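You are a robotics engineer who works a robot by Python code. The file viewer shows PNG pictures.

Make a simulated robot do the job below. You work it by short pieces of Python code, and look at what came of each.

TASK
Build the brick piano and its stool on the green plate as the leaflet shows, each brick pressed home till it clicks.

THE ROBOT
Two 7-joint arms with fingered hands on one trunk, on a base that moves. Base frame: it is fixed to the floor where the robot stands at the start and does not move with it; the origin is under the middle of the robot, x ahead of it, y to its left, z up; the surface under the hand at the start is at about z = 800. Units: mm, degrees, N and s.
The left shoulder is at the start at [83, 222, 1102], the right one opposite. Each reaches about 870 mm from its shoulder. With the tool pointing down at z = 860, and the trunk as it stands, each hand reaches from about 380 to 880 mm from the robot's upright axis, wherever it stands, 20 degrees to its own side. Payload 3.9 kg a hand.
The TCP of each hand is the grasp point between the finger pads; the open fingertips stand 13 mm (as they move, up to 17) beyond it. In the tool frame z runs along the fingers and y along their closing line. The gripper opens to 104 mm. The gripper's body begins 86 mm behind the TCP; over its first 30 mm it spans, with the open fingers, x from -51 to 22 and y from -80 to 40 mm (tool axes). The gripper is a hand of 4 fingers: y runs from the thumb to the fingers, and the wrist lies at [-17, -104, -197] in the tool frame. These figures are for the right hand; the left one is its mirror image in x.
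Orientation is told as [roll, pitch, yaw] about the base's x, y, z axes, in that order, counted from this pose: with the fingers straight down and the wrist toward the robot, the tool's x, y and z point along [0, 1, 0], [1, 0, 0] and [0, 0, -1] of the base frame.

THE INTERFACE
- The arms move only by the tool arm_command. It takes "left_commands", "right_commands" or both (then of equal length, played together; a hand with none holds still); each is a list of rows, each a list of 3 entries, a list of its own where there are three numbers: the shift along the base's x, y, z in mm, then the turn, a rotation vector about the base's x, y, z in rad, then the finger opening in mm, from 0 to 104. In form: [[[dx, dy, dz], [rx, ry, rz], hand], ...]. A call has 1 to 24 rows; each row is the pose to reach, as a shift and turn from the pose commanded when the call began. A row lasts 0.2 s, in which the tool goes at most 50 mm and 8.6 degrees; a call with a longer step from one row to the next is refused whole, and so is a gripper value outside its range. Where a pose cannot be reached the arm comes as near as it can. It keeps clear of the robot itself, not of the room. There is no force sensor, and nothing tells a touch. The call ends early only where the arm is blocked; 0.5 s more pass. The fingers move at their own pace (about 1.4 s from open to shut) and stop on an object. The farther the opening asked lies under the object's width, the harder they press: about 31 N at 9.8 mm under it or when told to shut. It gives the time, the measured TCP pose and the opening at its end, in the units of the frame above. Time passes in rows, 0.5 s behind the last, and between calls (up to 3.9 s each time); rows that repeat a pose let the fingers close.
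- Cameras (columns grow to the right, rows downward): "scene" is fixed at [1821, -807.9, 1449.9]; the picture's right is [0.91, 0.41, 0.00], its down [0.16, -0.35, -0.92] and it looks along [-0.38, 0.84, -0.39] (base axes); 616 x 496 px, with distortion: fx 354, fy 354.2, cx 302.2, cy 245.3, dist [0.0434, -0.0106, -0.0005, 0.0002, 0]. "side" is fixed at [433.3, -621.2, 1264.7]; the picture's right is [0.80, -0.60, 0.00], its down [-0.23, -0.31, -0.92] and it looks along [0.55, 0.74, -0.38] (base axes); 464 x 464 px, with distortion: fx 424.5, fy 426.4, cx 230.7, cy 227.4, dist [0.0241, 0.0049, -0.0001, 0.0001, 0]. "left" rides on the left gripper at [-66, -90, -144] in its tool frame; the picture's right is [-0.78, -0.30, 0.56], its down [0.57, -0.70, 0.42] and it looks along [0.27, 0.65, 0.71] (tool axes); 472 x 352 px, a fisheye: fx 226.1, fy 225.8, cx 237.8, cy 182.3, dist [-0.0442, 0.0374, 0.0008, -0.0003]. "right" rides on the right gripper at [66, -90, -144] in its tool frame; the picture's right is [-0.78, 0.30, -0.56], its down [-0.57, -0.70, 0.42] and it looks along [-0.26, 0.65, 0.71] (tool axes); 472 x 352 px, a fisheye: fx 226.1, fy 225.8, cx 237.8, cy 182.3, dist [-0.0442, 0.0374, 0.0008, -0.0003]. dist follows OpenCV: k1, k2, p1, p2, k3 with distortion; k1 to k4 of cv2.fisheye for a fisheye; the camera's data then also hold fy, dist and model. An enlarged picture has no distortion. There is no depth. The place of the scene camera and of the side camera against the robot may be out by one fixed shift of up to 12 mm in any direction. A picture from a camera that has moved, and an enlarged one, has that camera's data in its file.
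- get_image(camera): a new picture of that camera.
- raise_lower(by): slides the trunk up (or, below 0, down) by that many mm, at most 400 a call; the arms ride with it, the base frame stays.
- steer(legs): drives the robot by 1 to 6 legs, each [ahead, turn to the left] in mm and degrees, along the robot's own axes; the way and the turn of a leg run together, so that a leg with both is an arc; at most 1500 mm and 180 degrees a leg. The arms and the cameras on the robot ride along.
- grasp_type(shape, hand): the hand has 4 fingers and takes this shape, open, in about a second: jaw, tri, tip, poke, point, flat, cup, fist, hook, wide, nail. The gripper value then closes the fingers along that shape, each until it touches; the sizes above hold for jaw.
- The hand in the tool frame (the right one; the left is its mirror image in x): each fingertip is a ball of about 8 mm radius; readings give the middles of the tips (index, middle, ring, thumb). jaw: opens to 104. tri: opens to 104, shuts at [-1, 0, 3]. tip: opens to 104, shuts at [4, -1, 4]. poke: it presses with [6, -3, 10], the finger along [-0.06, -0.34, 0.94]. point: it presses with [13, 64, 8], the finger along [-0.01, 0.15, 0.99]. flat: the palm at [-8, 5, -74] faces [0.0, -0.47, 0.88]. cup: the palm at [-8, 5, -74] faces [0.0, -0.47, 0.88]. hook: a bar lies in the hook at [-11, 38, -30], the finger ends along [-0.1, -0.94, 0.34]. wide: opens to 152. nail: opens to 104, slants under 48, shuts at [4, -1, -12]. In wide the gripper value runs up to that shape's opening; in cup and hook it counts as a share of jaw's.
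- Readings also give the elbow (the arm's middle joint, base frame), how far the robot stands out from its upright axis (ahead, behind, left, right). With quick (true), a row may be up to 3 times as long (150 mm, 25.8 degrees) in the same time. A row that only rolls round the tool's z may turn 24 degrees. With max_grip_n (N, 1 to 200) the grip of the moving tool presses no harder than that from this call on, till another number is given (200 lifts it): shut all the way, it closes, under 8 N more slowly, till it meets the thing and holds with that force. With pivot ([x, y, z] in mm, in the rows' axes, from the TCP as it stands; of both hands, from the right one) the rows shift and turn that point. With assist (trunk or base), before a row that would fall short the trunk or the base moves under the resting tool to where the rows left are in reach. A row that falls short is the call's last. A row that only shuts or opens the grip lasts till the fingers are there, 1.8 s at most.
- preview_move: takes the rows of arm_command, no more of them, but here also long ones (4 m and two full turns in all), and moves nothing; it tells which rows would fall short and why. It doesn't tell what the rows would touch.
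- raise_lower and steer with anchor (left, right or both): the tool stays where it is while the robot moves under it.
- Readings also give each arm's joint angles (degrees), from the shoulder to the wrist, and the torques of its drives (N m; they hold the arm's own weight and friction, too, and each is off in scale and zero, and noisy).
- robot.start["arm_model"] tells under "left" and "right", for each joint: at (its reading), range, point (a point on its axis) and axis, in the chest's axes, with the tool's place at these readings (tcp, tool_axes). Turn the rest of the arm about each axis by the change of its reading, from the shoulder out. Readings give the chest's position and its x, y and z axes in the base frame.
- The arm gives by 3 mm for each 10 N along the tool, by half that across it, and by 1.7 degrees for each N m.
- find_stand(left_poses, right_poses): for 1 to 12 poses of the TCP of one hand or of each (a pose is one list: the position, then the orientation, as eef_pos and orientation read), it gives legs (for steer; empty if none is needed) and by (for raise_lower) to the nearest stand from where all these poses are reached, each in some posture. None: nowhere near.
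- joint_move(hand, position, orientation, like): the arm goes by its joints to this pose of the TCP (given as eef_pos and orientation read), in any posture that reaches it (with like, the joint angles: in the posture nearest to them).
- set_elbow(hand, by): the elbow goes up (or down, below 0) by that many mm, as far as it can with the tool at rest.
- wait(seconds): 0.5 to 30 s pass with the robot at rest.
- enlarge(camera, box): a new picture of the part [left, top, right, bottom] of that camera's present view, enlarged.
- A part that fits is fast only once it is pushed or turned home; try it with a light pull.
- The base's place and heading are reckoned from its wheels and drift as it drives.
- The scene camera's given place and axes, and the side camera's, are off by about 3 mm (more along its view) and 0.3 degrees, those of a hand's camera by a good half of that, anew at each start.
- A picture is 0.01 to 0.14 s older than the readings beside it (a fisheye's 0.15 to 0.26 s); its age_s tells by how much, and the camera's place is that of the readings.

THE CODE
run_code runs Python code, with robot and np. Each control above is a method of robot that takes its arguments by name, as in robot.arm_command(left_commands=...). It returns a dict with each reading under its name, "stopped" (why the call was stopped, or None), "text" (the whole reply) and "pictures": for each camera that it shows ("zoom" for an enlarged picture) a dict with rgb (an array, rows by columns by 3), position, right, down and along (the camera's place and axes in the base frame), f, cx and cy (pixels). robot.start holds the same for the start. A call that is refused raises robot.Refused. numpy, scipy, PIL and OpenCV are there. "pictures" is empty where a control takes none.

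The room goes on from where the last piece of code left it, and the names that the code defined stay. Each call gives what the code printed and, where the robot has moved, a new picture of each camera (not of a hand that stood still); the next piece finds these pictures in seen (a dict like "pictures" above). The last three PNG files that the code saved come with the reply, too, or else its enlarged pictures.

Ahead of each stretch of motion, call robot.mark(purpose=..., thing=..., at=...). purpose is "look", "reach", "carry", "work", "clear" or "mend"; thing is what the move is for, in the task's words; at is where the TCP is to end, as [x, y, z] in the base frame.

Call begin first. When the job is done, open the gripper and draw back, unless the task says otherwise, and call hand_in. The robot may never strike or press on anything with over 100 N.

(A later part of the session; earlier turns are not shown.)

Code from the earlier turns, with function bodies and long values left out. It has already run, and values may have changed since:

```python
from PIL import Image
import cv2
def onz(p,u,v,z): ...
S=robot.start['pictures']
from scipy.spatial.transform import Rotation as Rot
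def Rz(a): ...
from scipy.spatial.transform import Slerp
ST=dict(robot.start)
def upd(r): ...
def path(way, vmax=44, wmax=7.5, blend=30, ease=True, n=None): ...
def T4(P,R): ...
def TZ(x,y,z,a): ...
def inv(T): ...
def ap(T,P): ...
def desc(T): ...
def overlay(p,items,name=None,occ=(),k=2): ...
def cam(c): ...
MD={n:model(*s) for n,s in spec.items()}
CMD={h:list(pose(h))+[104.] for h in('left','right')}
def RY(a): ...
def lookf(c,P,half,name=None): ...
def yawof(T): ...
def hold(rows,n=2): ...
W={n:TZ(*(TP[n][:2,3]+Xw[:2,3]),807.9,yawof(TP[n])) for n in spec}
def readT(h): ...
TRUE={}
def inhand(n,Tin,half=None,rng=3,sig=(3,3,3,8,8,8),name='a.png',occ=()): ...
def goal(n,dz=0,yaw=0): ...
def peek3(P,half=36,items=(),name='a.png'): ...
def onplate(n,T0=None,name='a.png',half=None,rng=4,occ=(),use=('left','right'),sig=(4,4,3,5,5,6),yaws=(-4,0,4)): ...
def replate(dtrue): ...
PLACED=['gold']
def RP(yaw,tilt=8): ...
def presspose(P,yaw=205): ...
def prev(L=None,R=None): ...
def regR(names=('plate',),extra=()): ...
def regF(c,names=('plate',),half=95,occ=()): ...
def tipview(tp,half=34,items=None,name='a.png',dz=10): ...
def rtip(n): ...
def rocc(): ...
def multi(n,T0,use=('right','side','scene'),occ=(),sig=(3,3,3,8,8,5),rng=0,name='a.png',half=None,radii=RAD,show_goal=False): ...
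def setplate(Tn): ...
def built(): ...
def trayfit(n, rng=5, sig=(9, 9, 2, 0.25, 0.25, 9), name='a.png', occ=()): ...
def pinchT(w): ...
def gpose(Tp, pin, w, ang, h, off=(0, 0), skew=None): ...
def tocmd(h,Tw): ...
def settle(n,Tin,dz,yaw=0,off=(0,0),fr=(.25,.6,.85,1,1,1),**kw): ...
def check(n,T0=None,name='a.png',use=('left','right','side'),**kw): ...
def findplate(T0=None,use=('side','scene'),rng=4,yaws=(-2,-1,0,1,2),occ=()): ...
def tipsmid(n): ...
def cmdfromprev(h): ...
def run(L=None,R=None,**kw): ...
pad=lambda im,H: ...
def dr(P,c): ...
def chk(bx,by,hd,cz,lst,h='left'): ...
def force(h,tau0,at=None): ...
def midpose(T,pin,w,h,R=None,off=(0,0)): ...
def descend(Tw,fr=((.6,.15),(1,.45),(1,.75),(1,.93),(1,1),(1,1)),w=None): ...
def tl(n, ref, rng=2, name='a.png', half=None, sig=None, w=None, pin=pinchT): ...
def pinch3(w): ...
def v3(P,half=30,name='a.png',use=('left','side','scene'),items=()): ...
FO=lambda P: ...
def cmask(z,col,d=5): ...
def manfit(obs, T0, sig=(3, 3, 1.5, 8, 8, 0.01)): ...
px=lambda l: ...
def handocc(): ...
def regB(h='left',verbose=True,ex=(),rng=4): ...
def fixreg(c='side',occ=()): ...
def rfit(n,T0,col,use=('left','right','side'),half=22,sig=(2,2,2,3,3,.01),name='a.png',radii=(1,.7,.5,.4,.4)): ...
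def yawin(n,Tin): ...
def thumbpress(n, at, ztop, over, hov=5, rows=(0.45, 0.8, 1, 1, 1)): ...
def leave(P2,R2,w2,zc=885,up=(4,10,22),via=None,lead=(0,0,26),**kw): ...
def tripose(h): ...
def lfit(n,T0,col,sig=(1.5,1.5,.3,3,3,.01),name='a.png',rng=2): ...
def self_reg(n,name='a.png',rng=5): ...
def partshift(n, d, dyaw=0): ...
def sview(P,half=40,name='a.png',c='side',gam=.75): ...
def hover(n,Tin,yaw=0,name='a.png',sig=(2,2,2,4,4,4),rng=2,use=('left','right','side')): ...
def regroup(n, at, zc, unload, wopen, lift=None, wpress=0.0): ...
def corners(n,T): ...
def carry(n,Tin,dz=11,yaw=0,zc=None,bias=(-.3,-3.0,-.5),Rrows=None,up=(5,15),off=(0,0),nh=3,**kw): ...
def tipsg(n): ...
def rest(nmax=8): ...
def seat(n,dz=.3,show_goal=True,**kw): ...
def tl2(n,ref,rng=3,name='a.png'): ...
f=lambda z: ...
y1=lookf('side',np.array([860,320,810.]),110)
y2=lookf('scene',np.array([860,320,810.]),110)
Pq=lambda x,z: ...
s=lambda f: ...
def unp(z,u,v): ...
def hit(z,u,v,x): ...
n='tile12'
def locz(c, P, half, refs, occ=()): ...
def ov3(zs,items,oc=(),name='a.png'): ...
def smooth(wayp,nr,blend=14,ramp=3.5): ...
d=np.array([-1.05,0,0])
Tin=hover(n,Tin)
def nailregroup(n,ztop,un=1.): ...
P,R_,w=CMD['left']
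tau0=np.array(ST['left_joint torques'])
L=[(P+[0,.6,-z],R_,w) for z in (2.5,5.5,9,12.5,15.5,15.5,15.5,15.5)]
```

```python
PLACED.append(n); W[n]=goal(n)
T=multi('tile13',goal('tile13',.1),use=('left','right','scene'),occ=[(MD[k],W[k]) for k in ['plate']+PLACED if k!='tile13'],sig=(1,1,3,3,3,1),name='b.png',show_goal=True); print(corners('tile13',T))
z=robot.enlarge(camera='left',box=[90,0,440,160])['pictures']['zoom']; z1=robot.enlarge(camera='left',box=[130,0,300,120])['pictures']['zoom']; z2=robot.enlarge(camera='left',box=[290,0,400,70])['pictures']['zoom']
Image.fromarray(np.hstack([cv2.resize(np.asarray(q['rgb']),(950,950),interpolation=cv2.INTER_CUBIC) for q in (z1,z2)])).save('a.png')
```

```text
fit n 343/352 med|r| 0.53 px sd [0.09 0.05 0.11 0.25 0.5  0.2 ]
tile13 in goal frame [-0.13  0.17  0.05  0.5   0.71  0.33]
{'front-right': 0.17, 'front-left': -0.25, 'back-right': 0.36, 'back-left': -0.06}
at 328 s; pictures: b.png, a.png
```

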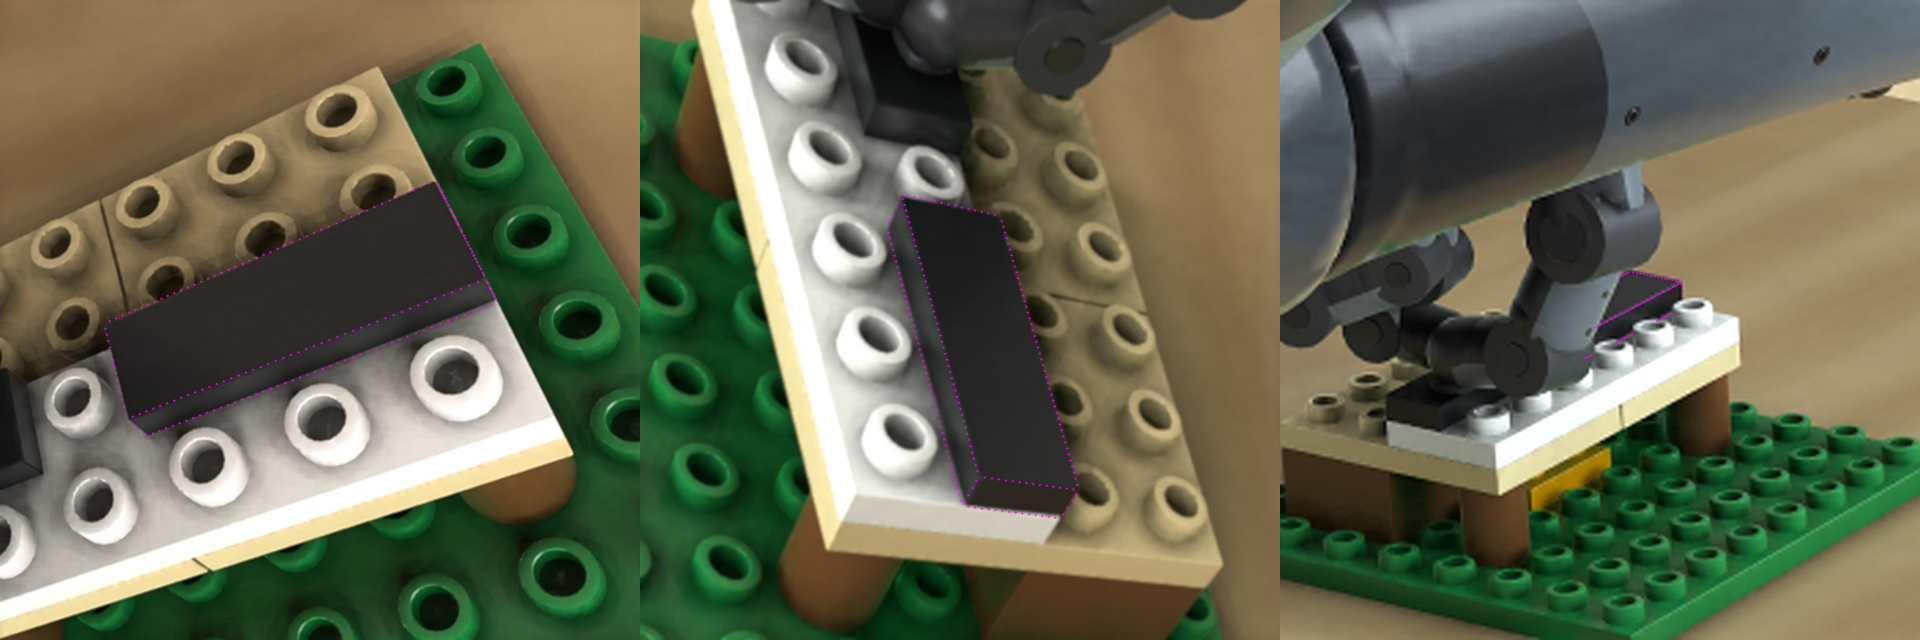

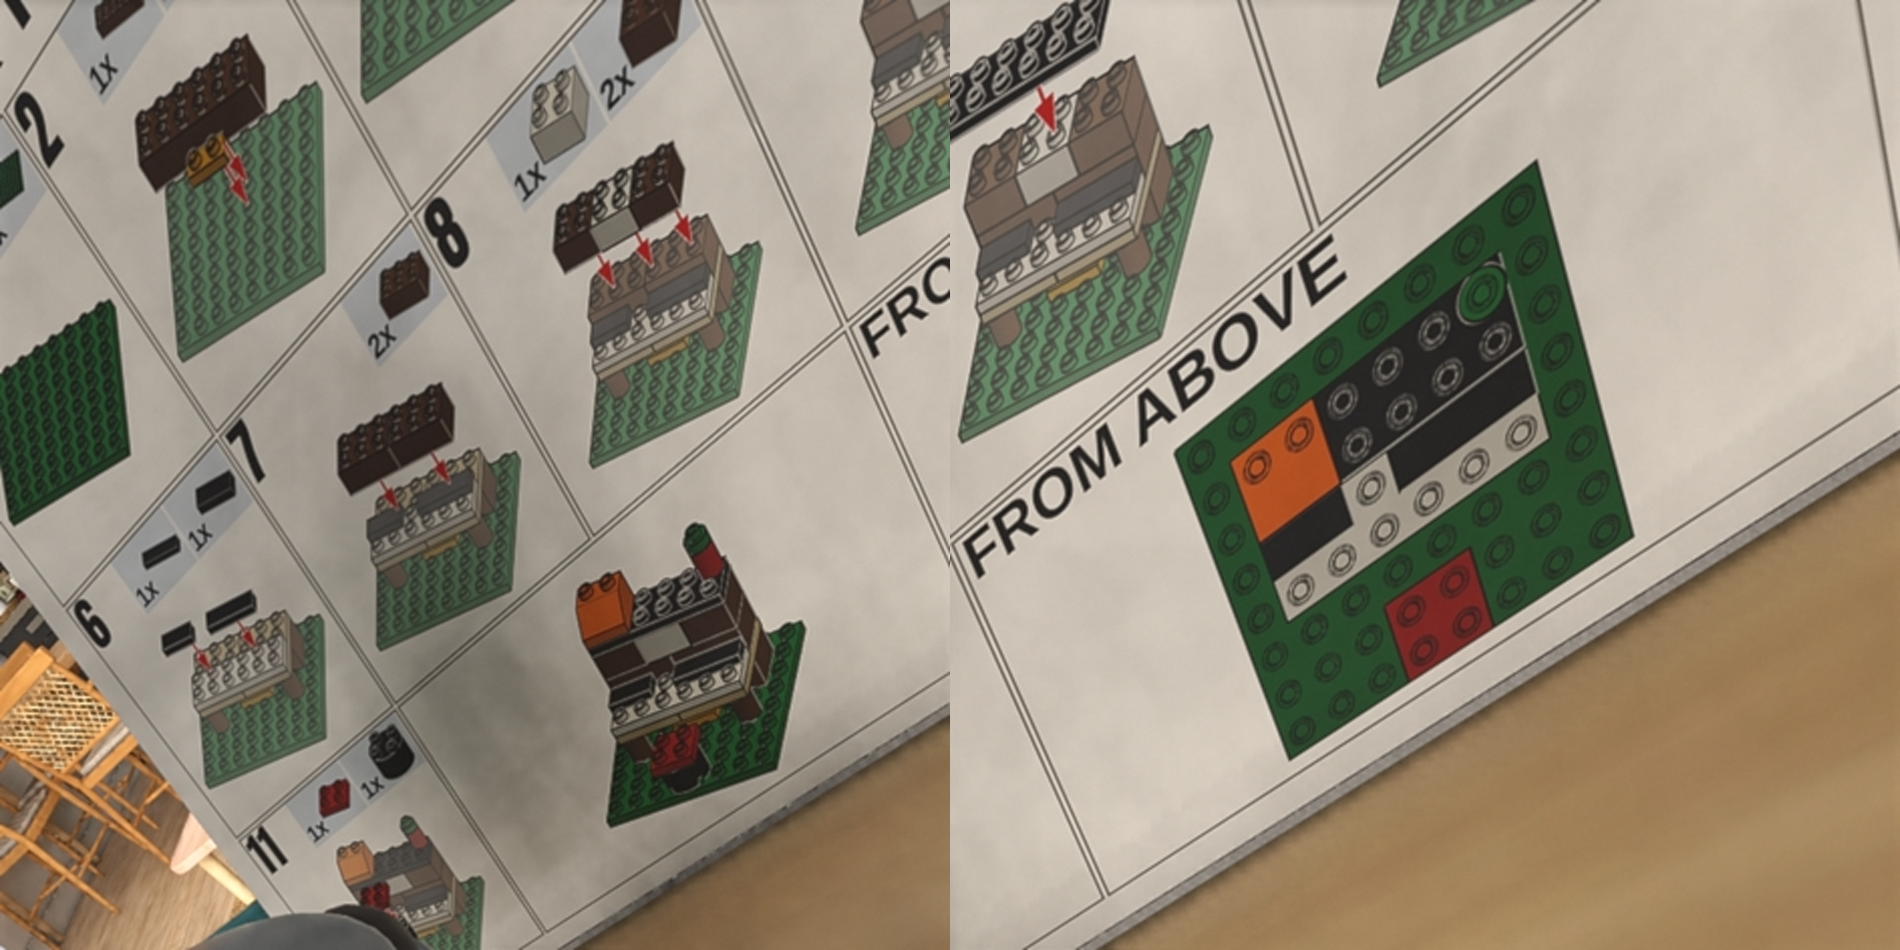

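```python
for k in('b23a','b23b','b22a','b22b','white22','black26','red11','green','blackround','red22'): print(k,desc(W[k]))
```

```text
b23a [854.02 251.61 807.9    0.     0.   -32.11]
b23b [ 871.95 -166.66  807.9     0.      0.    -38.81]
b22a [562.16 157.98 807.9    0.     0.     4.44]
b22b [ 606.93 -105.12  807.9     0.      0.    -15.7 ]
white22 [ 742.23 -221.83  807.9     0.      0.     -6.09]
black26 [700.33  31.11 807.9    0.     0.     2.85]
red11 [622.78 285.33 807.9    0.     0.     0.  ]
green [634.71  48.55 807.9    0.     0.     0.  ]
blackround [891.29 -53.3  807.9    0.     0.   -38.34]
red22 [526.48  33.25 807.9    0.     0.    21.92]
at 328 s; pictures: none, as the robot has not moved
```

```python
print([onz(y1,u/1.5,v/1.5,807.9).round(1)[:2].tolist() for u,v in((0,484),(300,418),(690,336))],[onz(y2,(u-696)/1.5,v/1.5,807.9).round(1)[:2].tolist() for u,v in((700,325),(1100,432),(1420,520))])
n='b23a'
S['side']=cam('side'); z=lookf('side',W[n][:3,3]+[-10,15,8],55)
Image.fromarray(cv2.resize(overlay(z,[(MD[n],TZ(*FO(W[n][:3,3]),0)@W[n])]),(900,900),interpolation=cv2.INTER_CUBIC)).save('a.png')
```

```text
[[730.1, 282.0], [825.4, 279.8], [960.4, 273.7]] [[709.6, 285.1], [869.4, 280.4], [988.2, 275.7]]
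at 328 s; pictures: a.png
```

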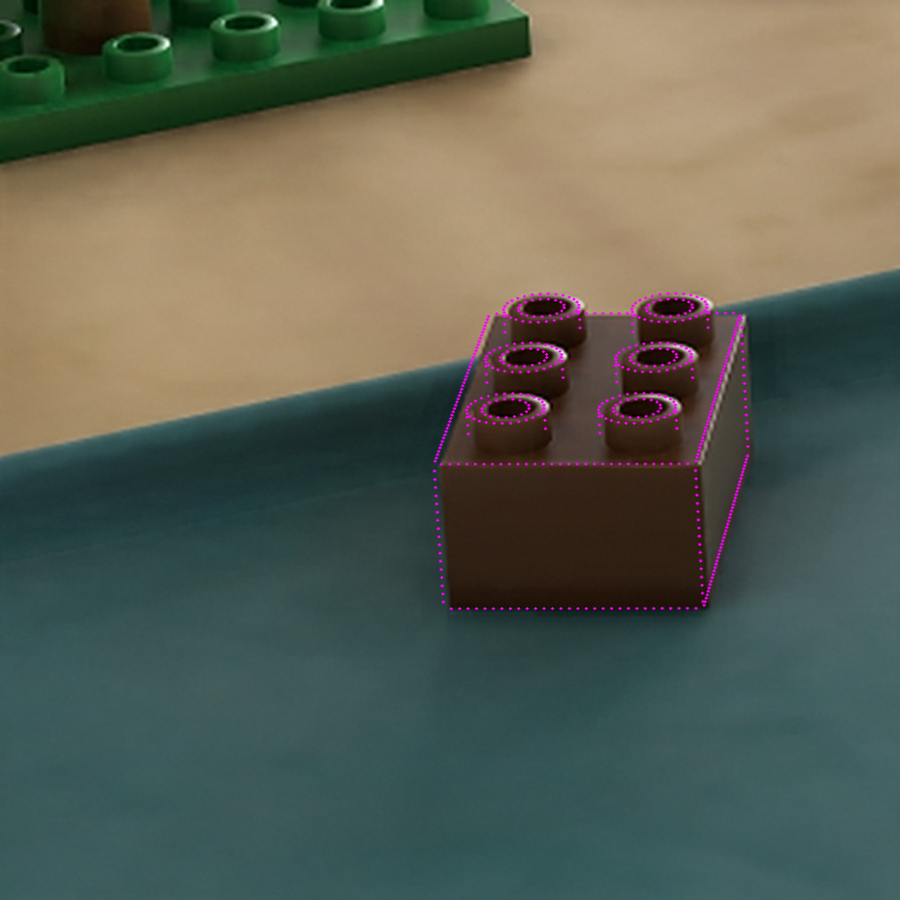

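```python
P,R_,w=CMD['left']
def tripinch(w): # mean of index and middle, thumb
    i,t=pinch3(min(w,28)); e=max(0,w-28)*.555
    return i+[0,e,0],t-[0,e,0]
def gripT(Tp,w,h,ang=180,tilt=0,off=(0,0)):
    R=RY(yawof(Tp)+ang)@Rot.from_euler('x',tilt,degrees=True).as_matrix(); i,t=tripinch(w); m=(i+t)/2; m[0]=0.4
    return T4(ap(Tp,[off[0],off[1],0])+[0,0,h]-R@m,R)
Tg=gripT(W[n],42,17.3,tilt=2,off=(0,-1.5)); print([ap(inv(W[n])@Tg,p).round(1) for p in tripinch(42)])
L=[(P+[0,0,z],R_,w) for z in (6,15,28)]+path([(P+[0,0,28],R_,w),(P+[0,-6,50],R_,w),(P+[0,-40,58],RY(180),w)],vmax=26,blend=8)
print([np.round(l[0]).tolist() for l in L]); assert prev(L)
robot.mark(purpose='clear',thing='short black tile',at=[float(x) for x in L[-1][0]])
run(L)
robot.mark(purpose='reach',thing='brown 2x3 brick',at=[float(x) for x in Tg[:3,3]])
upd(robot.grasp_type(shape='tri',hand='left')); CMD['left'][2]=104.
P,R_,w=CMD['left']; P2=Tg[:3,3]+[0,0,20]-np.array([.4,-2,-.5]); R2=Tg[:3,:3]
L=hold(path([(P,R_,w),(P2+[0,35,26],R2,42),(P2,R2,42)],vmax=36,blend=18),3); print(len(L)); assert prev(L)
run(L,max_grip_n=8)
print(ST['left_fingertips'])
Tt=self_reg(n)
```

```text
[array([-29.4,  -1.8,  15.8]), array([29.4, -0.9, 18.8])]
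[[850.0, 456.0, 838.0], [850.0, 456.0, 847.0], [850.0, 456.0, 860.0], [850.0, 454.0, 868.0], [850.0, 447.0, 881.0], [850.0, 432.0, 886.0], [850.0, 420.0, 889.0], [850.0, 416.0, 890.0]]
every row is in reach
left meas [850.9 416.4 889.9] -cmd [0.5 0.4 0.3] [-0.1 -0.   0.1] w 0.0 0.0 tips [-6.8, 1.6, -13.5] [1.2, -6.9, -14.0] t 330.3
11
every row is in reach
left meas [851.5 253.1 850. ] -cmd [ 0.6 -0.9  0.9] [ 0.2 -0.  -0.3] w 42.0 41.7 tips [-9.3, 29.1, 4.0] [0.0, -29.6, 2.7] t 333.6
[[-9.3, 29.1, 4.0], [10.8, 29.0, 3.3], [30.0, -6.8, -53.0], [0.0, -29.6, 2.7]]
  fit n 299/308 med|r| 0.43 px sd [0.19 0.06 0.35 0.17 0.18 0.16]
  true-camimplied [ 0.92 -0.06 -1.24  0.04  0.1   0.31] true-cmd [ 1.14 -1.31  1.14  0.07  0.22  0.08] true-read [ 0.58 -0.42  0.21 -0.15  0.24  0.37]
tips in part frame [[-31.2, 9.1, 37.4], [-31.1, -11.0, 38.1], [27.5, -0.1, 40.5]]
at 334 s; pictures: scene, left, side, a.png
```

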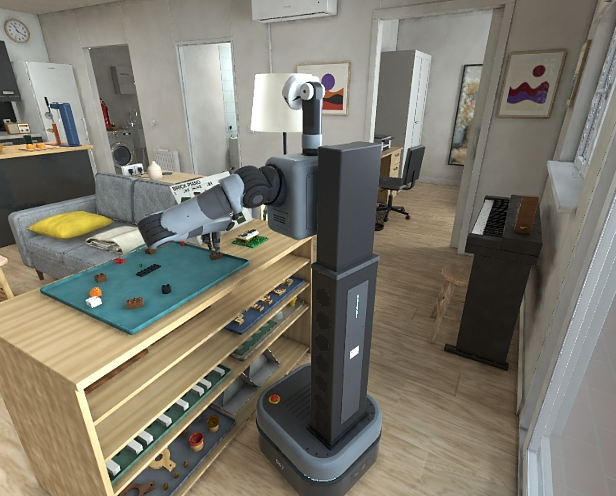

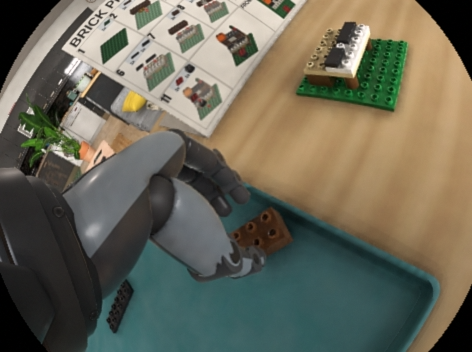

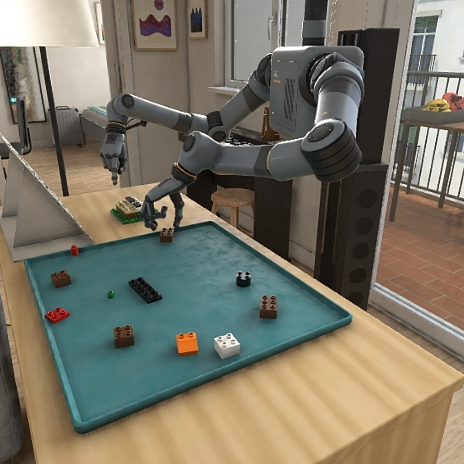

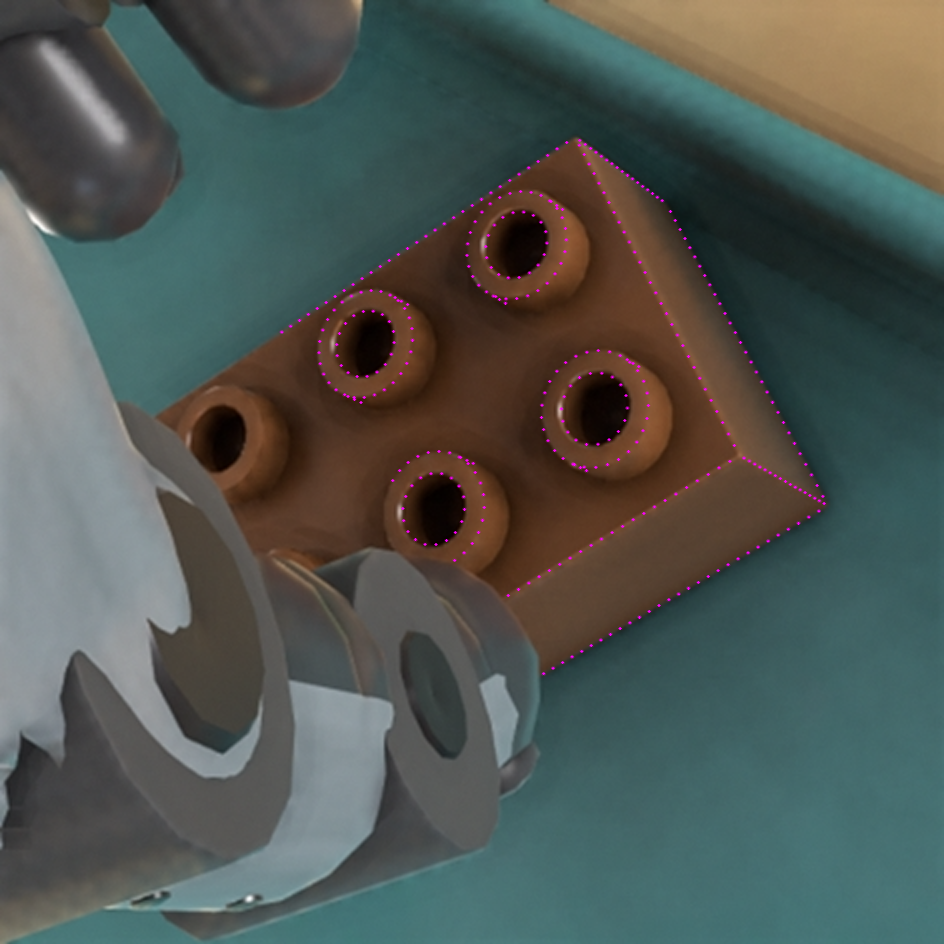

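```python
Tg=T4(ap(W[n],[0,-1.3,17.2])-R2@np.array([.4,-1.2,3.5]),R2)
L=descend(Tg,fr=((.7,.2),(1,.55),(1,.85),(1,1),(1,1),(1,1),(1,1)))
L=[(p+[0,0,.8*min(1,(i+1)/4)],r,w) for i,(p,r,w) in enumerate(L)]
assert prev(L); run(L)
Tt=self_reg(n)
```

```text
step [  0.3  -1.1 -21.7]
every row is in reach
left meas [852.3 252.4 827.9] -cmd [ 1.  -0.5 -0.3] [ 0.3  0.2 -0.2] w 42.0 41.8 tips [-9.3, 29.1, 4.0] [0.0, -29.6, 2.7] t 335.1
  fit n 243/251 med|r| 0.41 px sd [0.24 0.07 0.36 0.18 0.19 0.19]
  true-camimplied [-1.    0.69 -1.32  0.06  0.12  0.31] true-cmd [ 1.2  -0.22  0.19  0.12  0.37  0.31] true-read [ 0.18  0.24  0.5  -0.17  0.18  0.51]
tips in part frame [[-30.8, 9.2, 15.6], [-30.7, -10.9, 16.3], [27.8, 0.2, 18.7]]
at 335 s; pictures: scene, left, side, a.png
```

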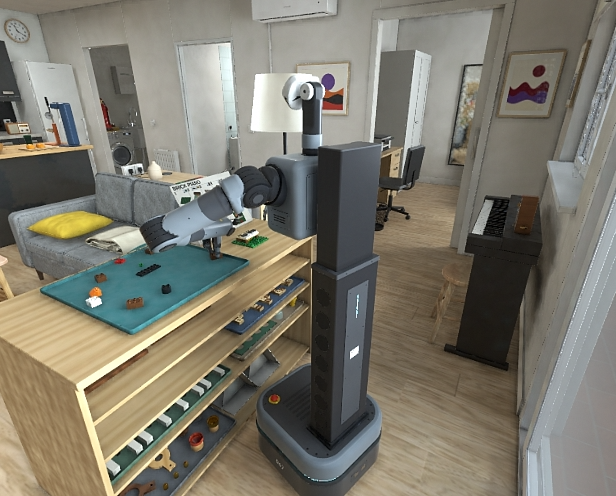

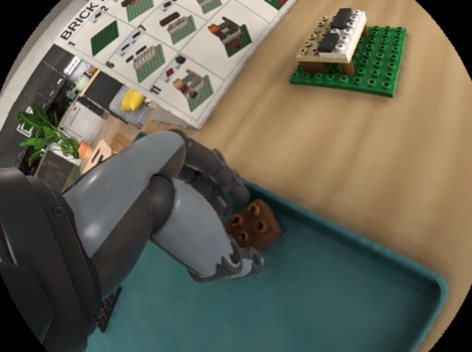

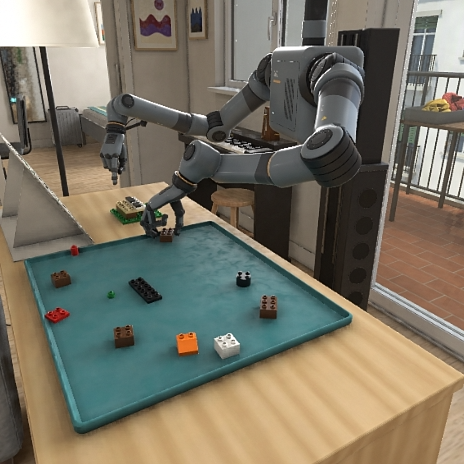

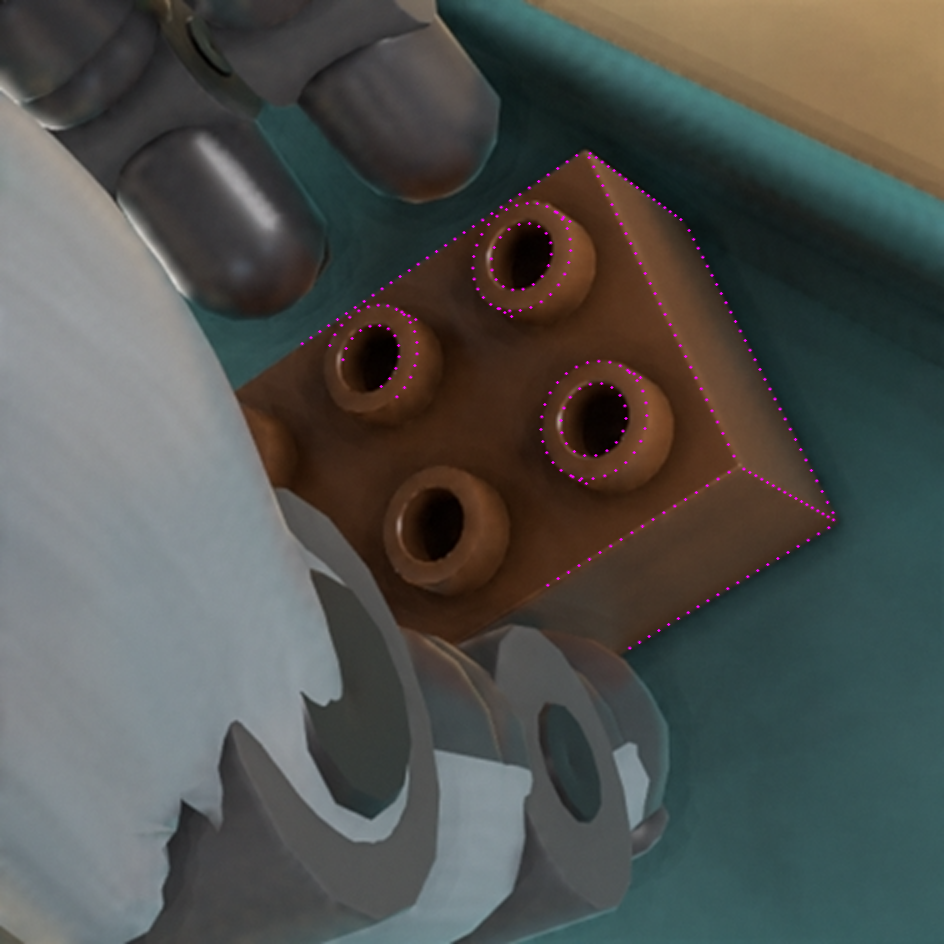

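```python
TinA=inv(Tt)@W[n]
P,R_,w=CMD['left']
run([(P,R_,0.)]*6,max_grip_n=7)
robot.mark(purpose='carry',thing='brown 2x3 brick',at=[float(x) for x in (goal(n,3)@inv(TinA))[:3,3]])
run([(P+[0,0,z],R_,0.) for z in (3,9,16,20,20,20,20)])
print(ST['left_fingertips'])
TRUE['left']=readT('left')
Tin=inhand(n,TinA)
```

```text
left meas [852.2 252.3 828. ] -cmd [ 0.9 -0.6 -0.2] [ 0.3  0.2 -0.2] w 0.0 27.1 tips [-8.6, 20.1, 3.7] [-0.2, -23.8, 2.9] t 336.9
left meas [852.1 252.8 848.1] -cmd [ 0.8 -0.1 -0.1] [ 0.3  0.2 -0.2] w 0.0 27.1 tips [-8.6, 20.1, 3.7] [-0.2, -23.8, 2.9] t 338.4
[[-8.6, 20.1, 3.7], [11.1, 21.2, 4.5], [30.0, -5.2, -63.7], [-0.2, -23.8, 2.9]]
  fit n 218/221 med|r| 0.29 px sd [0.26 0.09 0.42 0.24 0.27 0.18]
b23a [853.44 251.39 827.34   0.83  -1.12 -31.94] slip in tool axes [-0.39  1.37 -0.38  1.06 -0.61 -0.67] tips [[-20.1, 8.6, 16.1], [23.7, -0.1, 17.6]]
at 338 s; pictures: scene, left, side, a.png
```

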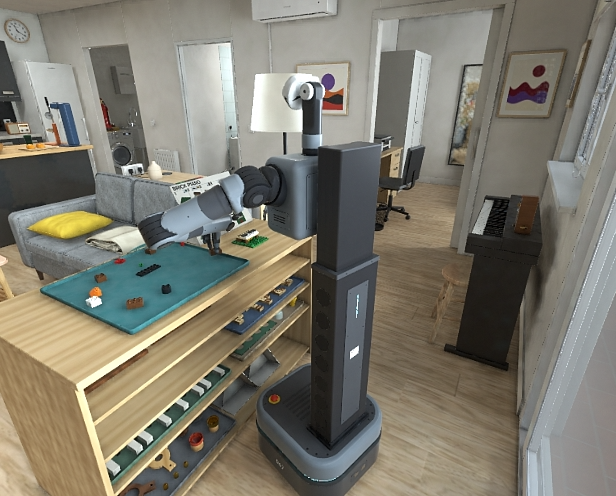

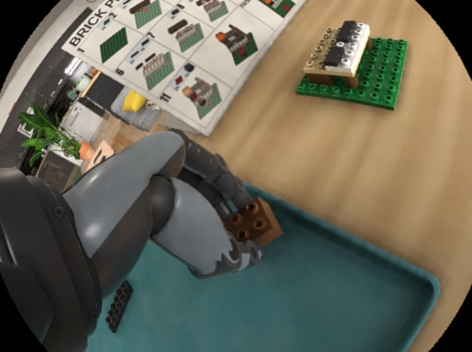

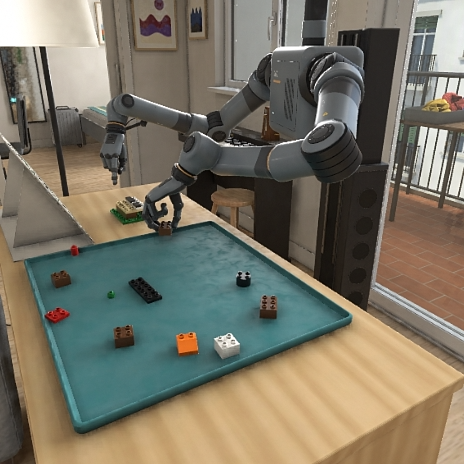

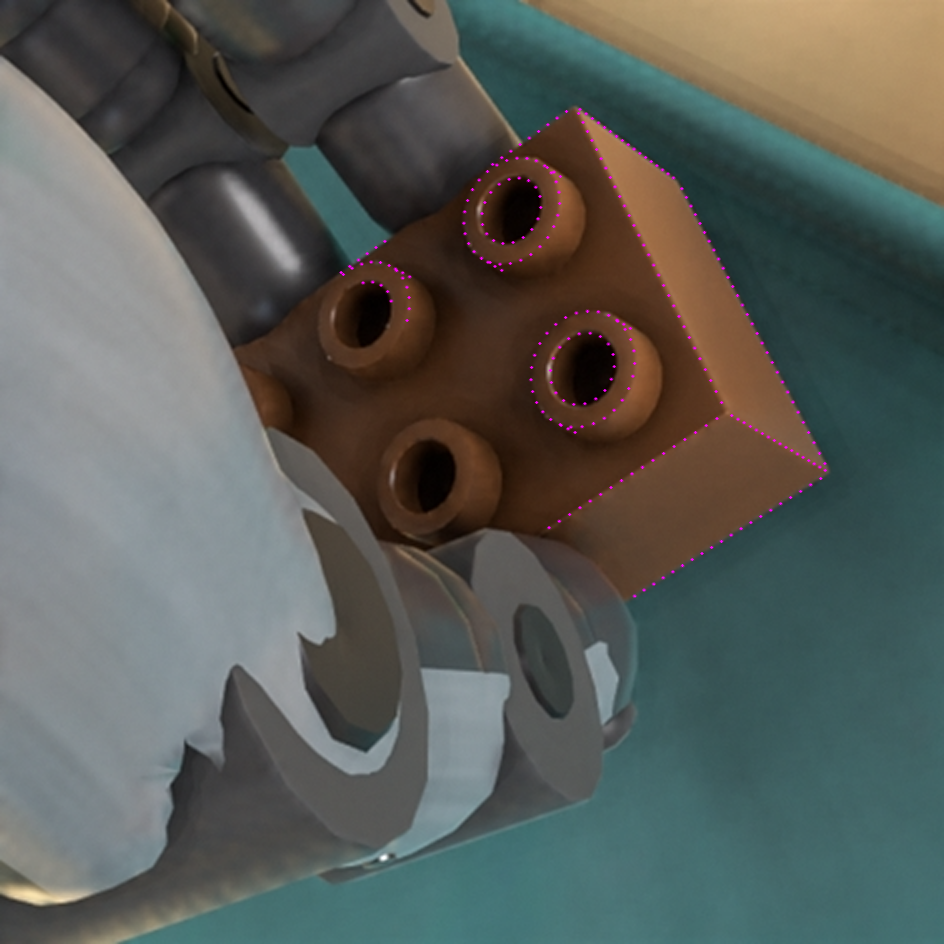

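```python
def gT(n,dz,off=(0,0),tilt=0,yaw=0): return goal(n,dz)@T4([off[0],off[1],0],Rot.from_euler('y',-tilt,degrees=True).as_matrix())@TZ(0,0,0,yaw)
def carry2(n,Tin,Tg,zc,nr,bias=(.5,-3.1,-.5),pre=12,nh=3,via=None,**kw):
    # zc: height of the part's underside on the way
    Tw=Tg@inv(Tin); P,R_,w=CMD['left']; Rc=Tw[:3,:3]@TRUE['left'][:3,:3].T@R_; Pc=Tw[:3,3]-np.array(bias)
    under=Tg[2,3]-Tw[2,3]; z=max(zc-under,Pc[2]+pre); Rm=Slerp([0,1],Rot.from_matrix([R_,Rc])); u=(Pc-P)*[1,1,0]; D=np.linalg.norm(u); u/=D
    z1=max(P[2]+5,842-under)
    pts=[(P,R_,w),(np.r_[(P+u*12)[:2],z1],Rm(.03).as_matrix(),w)]+(via or [(np.r_[(Pc-u*min(130,D*.6))[:2],z],Rm(max(.4,1-130/D)).as_matrix(),w)])+[(np.r_[(Pc-u*8)[:2],z],Rc,w),(np.r_[Pc[:2],Pc[2]+pre*.8],Rc,w),(Pc,Rc,w)]
    L=smooth(pts,nr,blend=10,ramp=2.8); print(len(L),[np.round(l[0]).tolist() for l in L[-7:]],'max step',max(np.linalg.norm(L[i+1][0]-L[i][0]) for i in range(nr-1)).round(1),max(np.degrees(Rot.from_matrix(L[i+1][1]@L[i][1].T).magnitude()) for i in range(nr-1)).round(1))
    return hold(L,nh)
L=carry2(n,Tin,gT(n,9,(-3,0),2),858,12); assert prev(L)
```

```text
12 [[838.0, 390.0, 878.0], [835.0, 420.0, 878.0], [832.0, 450.0, 878.0], [829.0, 480.0, 878.0], [826.0, 506.0, 877.0], [825.0, 516.0, 867.0], [825.0, 517.0, 862.0]] max step 30.1 3.8
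every row is in reach
at 338 s; pictures: scene, side
```

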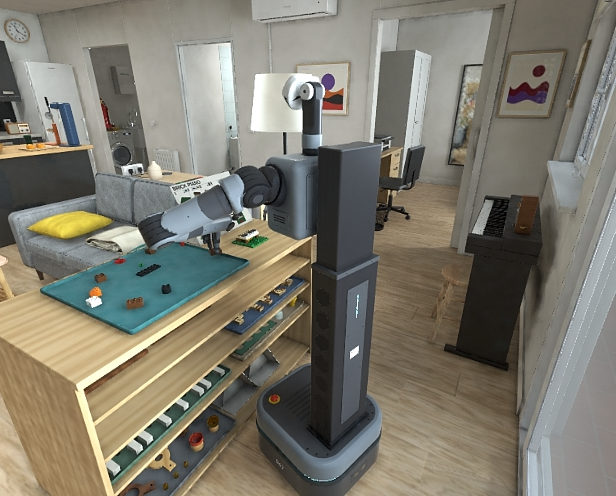

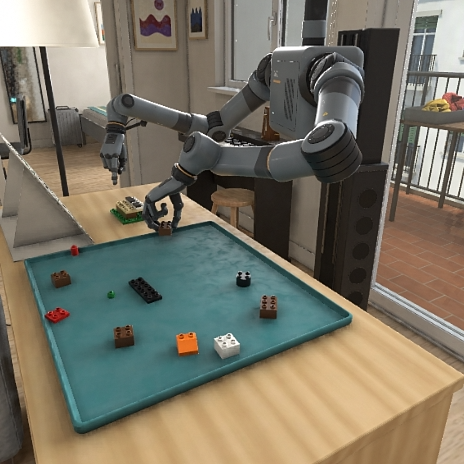

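```python
run(L)
print(ST['left_fingertips'])
Tin=hover(n,Tin)
```

```text
left meas [824.6 516.6 861.9] -cmd [-0.8  0.1 -0.2] [ 0.1  0.2 -0.2] w 0.0 27.0 tips [-8.6, 20.1, 3.7] [-0.2, -23.8, 2.9] t 341.5
[[-8.6, 20.1, 3.7], [11.1, 21.2, 4.5], [30.0, -5.2, -63.7], [-0.2, -23.8, 2.9]]
  fit n 6535/7511 med|r| 0.26 px sd [0.01 0.03 0.07 0.04 0.05 0.02]
  true-camimplied [ 1.03 -2.98 -2.57  0.15 -0.01  0.02] true-cmd [ 0.24 -3.48 -0.6   0.1   0.2   0.01] true-read [ 1.09 -3.55 -0.41  0.04 -0.03  0.17]
  fit n 214/221 med|r| 0.26 px sd [0.24 0.13 0.42 0.25 0.29 0.2 ]
b23a [826.37 512.97 841.11  -0.22  -2.11  -0.31] slip in tool axes [ 0.18  0.18  0.22 -0.02  0.15 -0.38] tips [[-19.8, 8.9, 16.3], [23.9, -0.2, 17.8]]
left only [-3.38 -0.58  8.67 -0.23 -2.09  0.59]
  fit n 911/954 med|r| 0.56 px sd [0.06 0.06 0.03 0.11 0.14 0.1 ]
b23a in goal frame [-2.95 -0.31  9.62 -0.29 -1.85  0.46]
at 342 s; pictures: scene, left, side, a.png
```

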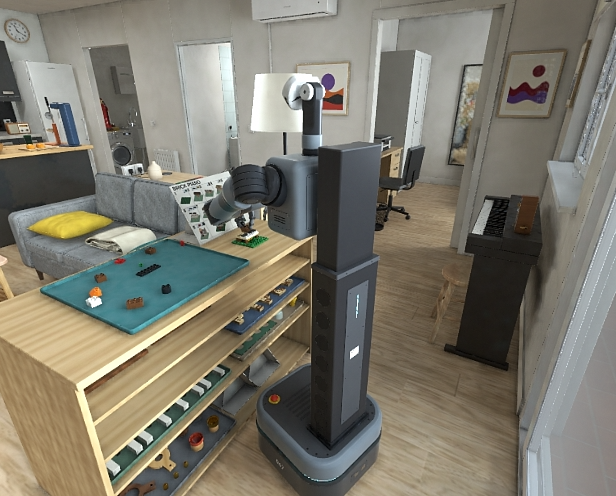

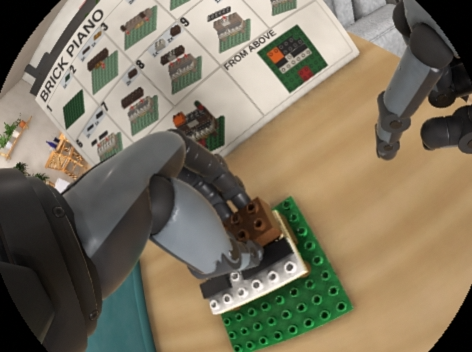

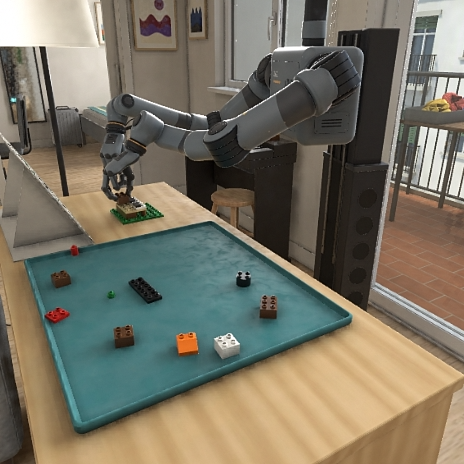

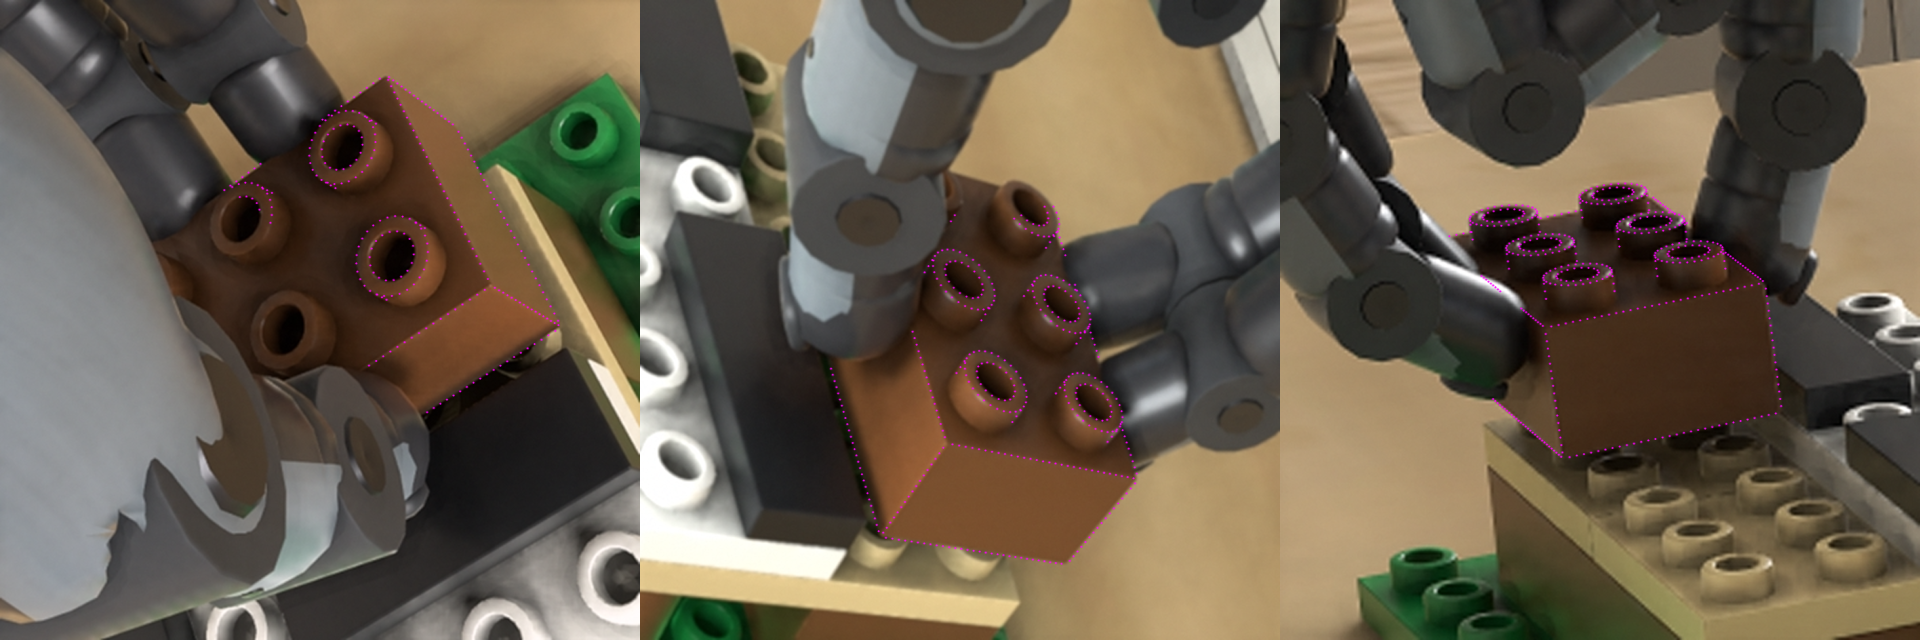

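```python
def settle2(n,Tin,Tg,fr=(.3,.65,.9,1,1,1,1),**kw):
    Pc,Rc=tocmd('left',Tg@inv(Tin)); P,R_,w=CMD['left']; print('step',(Pc-P).round(2))
    sl=Slerp([0,1],Rot.from_matrix([R_,Rc]))
    return run([(P+(Pc-P)*[min(1,f*1.3),min(1,f*1.3),f],sl(min(1,f*1.5)).as_matrix(),w) for f in fr],**kw)
settle2(n,Tin,gT(n,5.2,(-.4,0),2))
Tin=hover(n,Tin)
```

```text
step [ 2.5   0.19 -4.42]
left meas [828.7 518.  858.5] -cmd [0.8 1.3 0.8] [-0.  -0.   0.2] w 0.0 27.0 tips [-8.6, 20.1, 3.7] [-0.2, -23.8, 2.9] t 343.0
  fit n 6520/7357 med|r| 0.27 px sd [0.01 0.03 0.07 0.04 0.05 0.02]
  true-camimplied [ 1.82 -3.44 -0.56  0.14 -0.07  0.25] true-cmd [ 0.92 -3.4   0.38  0.05 -0.02  0.5 ] true-read [ 0.17 -4.68 -0.45  0.09  0.    0.3 ]
  fit n 185/207 med|r| 0.36 px sd [0.61 0.19 0.77 0.32 0.63 0.26]
b23a [830.27 514.91 837.81   3.25  -2.45  -0.35] slip in tool axes [-1.34 -0.08  0.82  0.16 -3.28 -0.01] tips [[-20.5, 8.1, 15.8], [23.3, -0.7, 17.8]]
left only [ 0.48  1.43  5.37  3.23 -2.43  0.55]
  fit n 843/917 med|r| 0.72 px sd [0.06 0.06 0.03 0.11 0.16 0.1 ]
b23a in goal frame [ 0.46  0.13  6.38  0.09 -2.36  0.88]
at 343 s; pictures: scene, left, side, a.png
```

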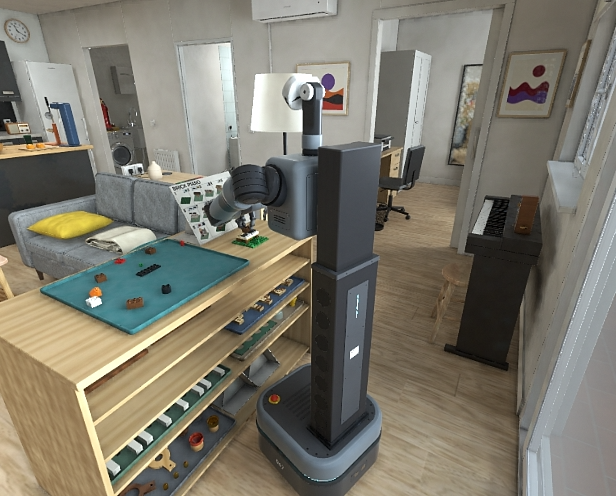

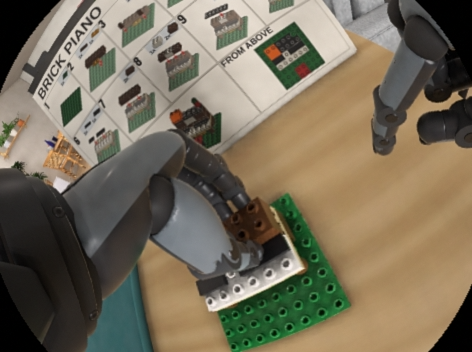

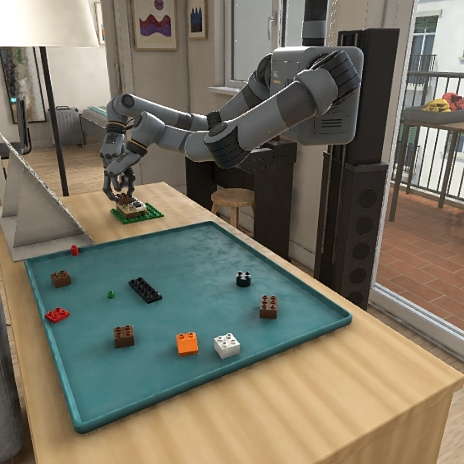

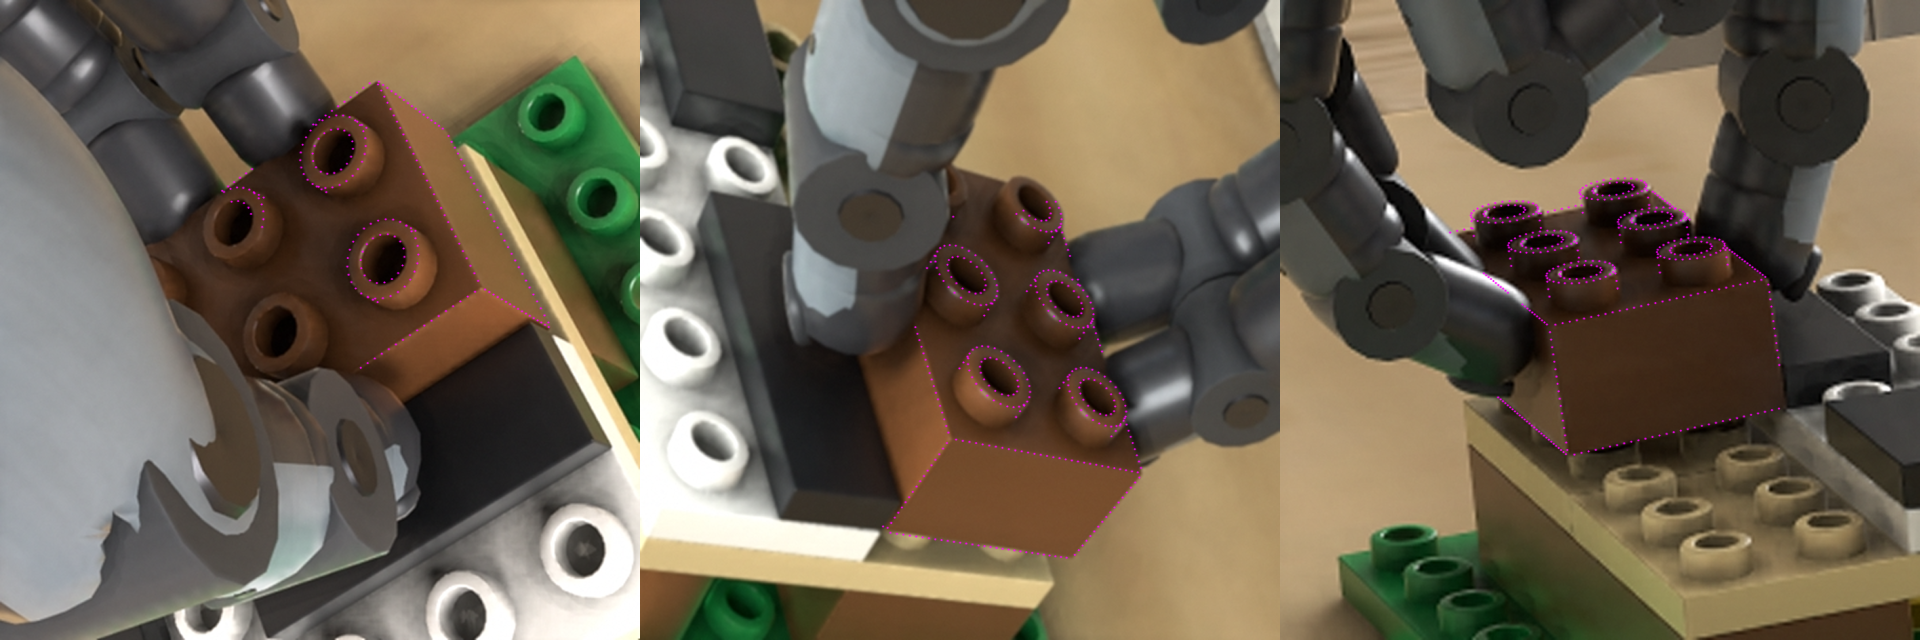

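```python
P,R_,w=CMD['left']; d=np.array([-.5,-.05,0]); Rn=Rz(-.5)@R_
tau0=np.array(ST['left_joint torques'])
L=[(P+d+[0,0,z],Rn,w) for z in (-.6,-1.7,-2.8,-3.8,-4.4,-4.4,-4.4,-4.4)]
run(L); print(force('left',tau0)); print(ST['left_fingertips'])
Tin=hover(n,Tin)
```

```text
left meas [829.5 517.2 855.3] -cmd [2.1 0.5 2. ] [ 0.1 -0.  -0.1] w 0.0 27.0 tips [-8.6, 20.1, 3.7] [-0.2, -23.8, 2.9] t 344.7
[-1.3  1.3  2.4]
[[-8.6, 20.1, 3.7], [11.1, 21.2, 4.5], [30.0, -5.2, -63.7], [-0.2, -23.8, 2.9]]
  fit n 6410/7274 med|r| 0.25 px sd [0.01 0.03 0.07 0.04 0.05 0.02]
  true-camimplied [ 0.94 -3.74 -1.17  0.07 -0.06  0.23] true-cmd [ 0.86 -3.38  2.45  0.11 -0.13  0.19] true-read [-1.19 -3.92  0.42  0.04 -0.1   0.29]
  fit n 189/207 med|r| 0.47 px sd [0.52 0.18 0.68 0.32 0.53 0.25]
b23a [829.83 514.17 835.69   1.68  -2.82  -0.85] slip in tool axes [-0.6  -0.05  0.81  0.3  -1.53  0.04] tips [[-20.4, 8.5, 15.9], [23.3, -0.7, 17.4]]
left only [ 0.05  0.67  3.25  1.67 -2.8   0.05]
  fit n 864/928 med|r| 0.56 px sd [0.06 0.06 0.03 0.11 0.15 0.1 ]
b23a in goal frame [-0.03 -0.06  4.1  -0.4  -2.39 -0.03]
at 345 s; pictures: scene, side, a.png
```

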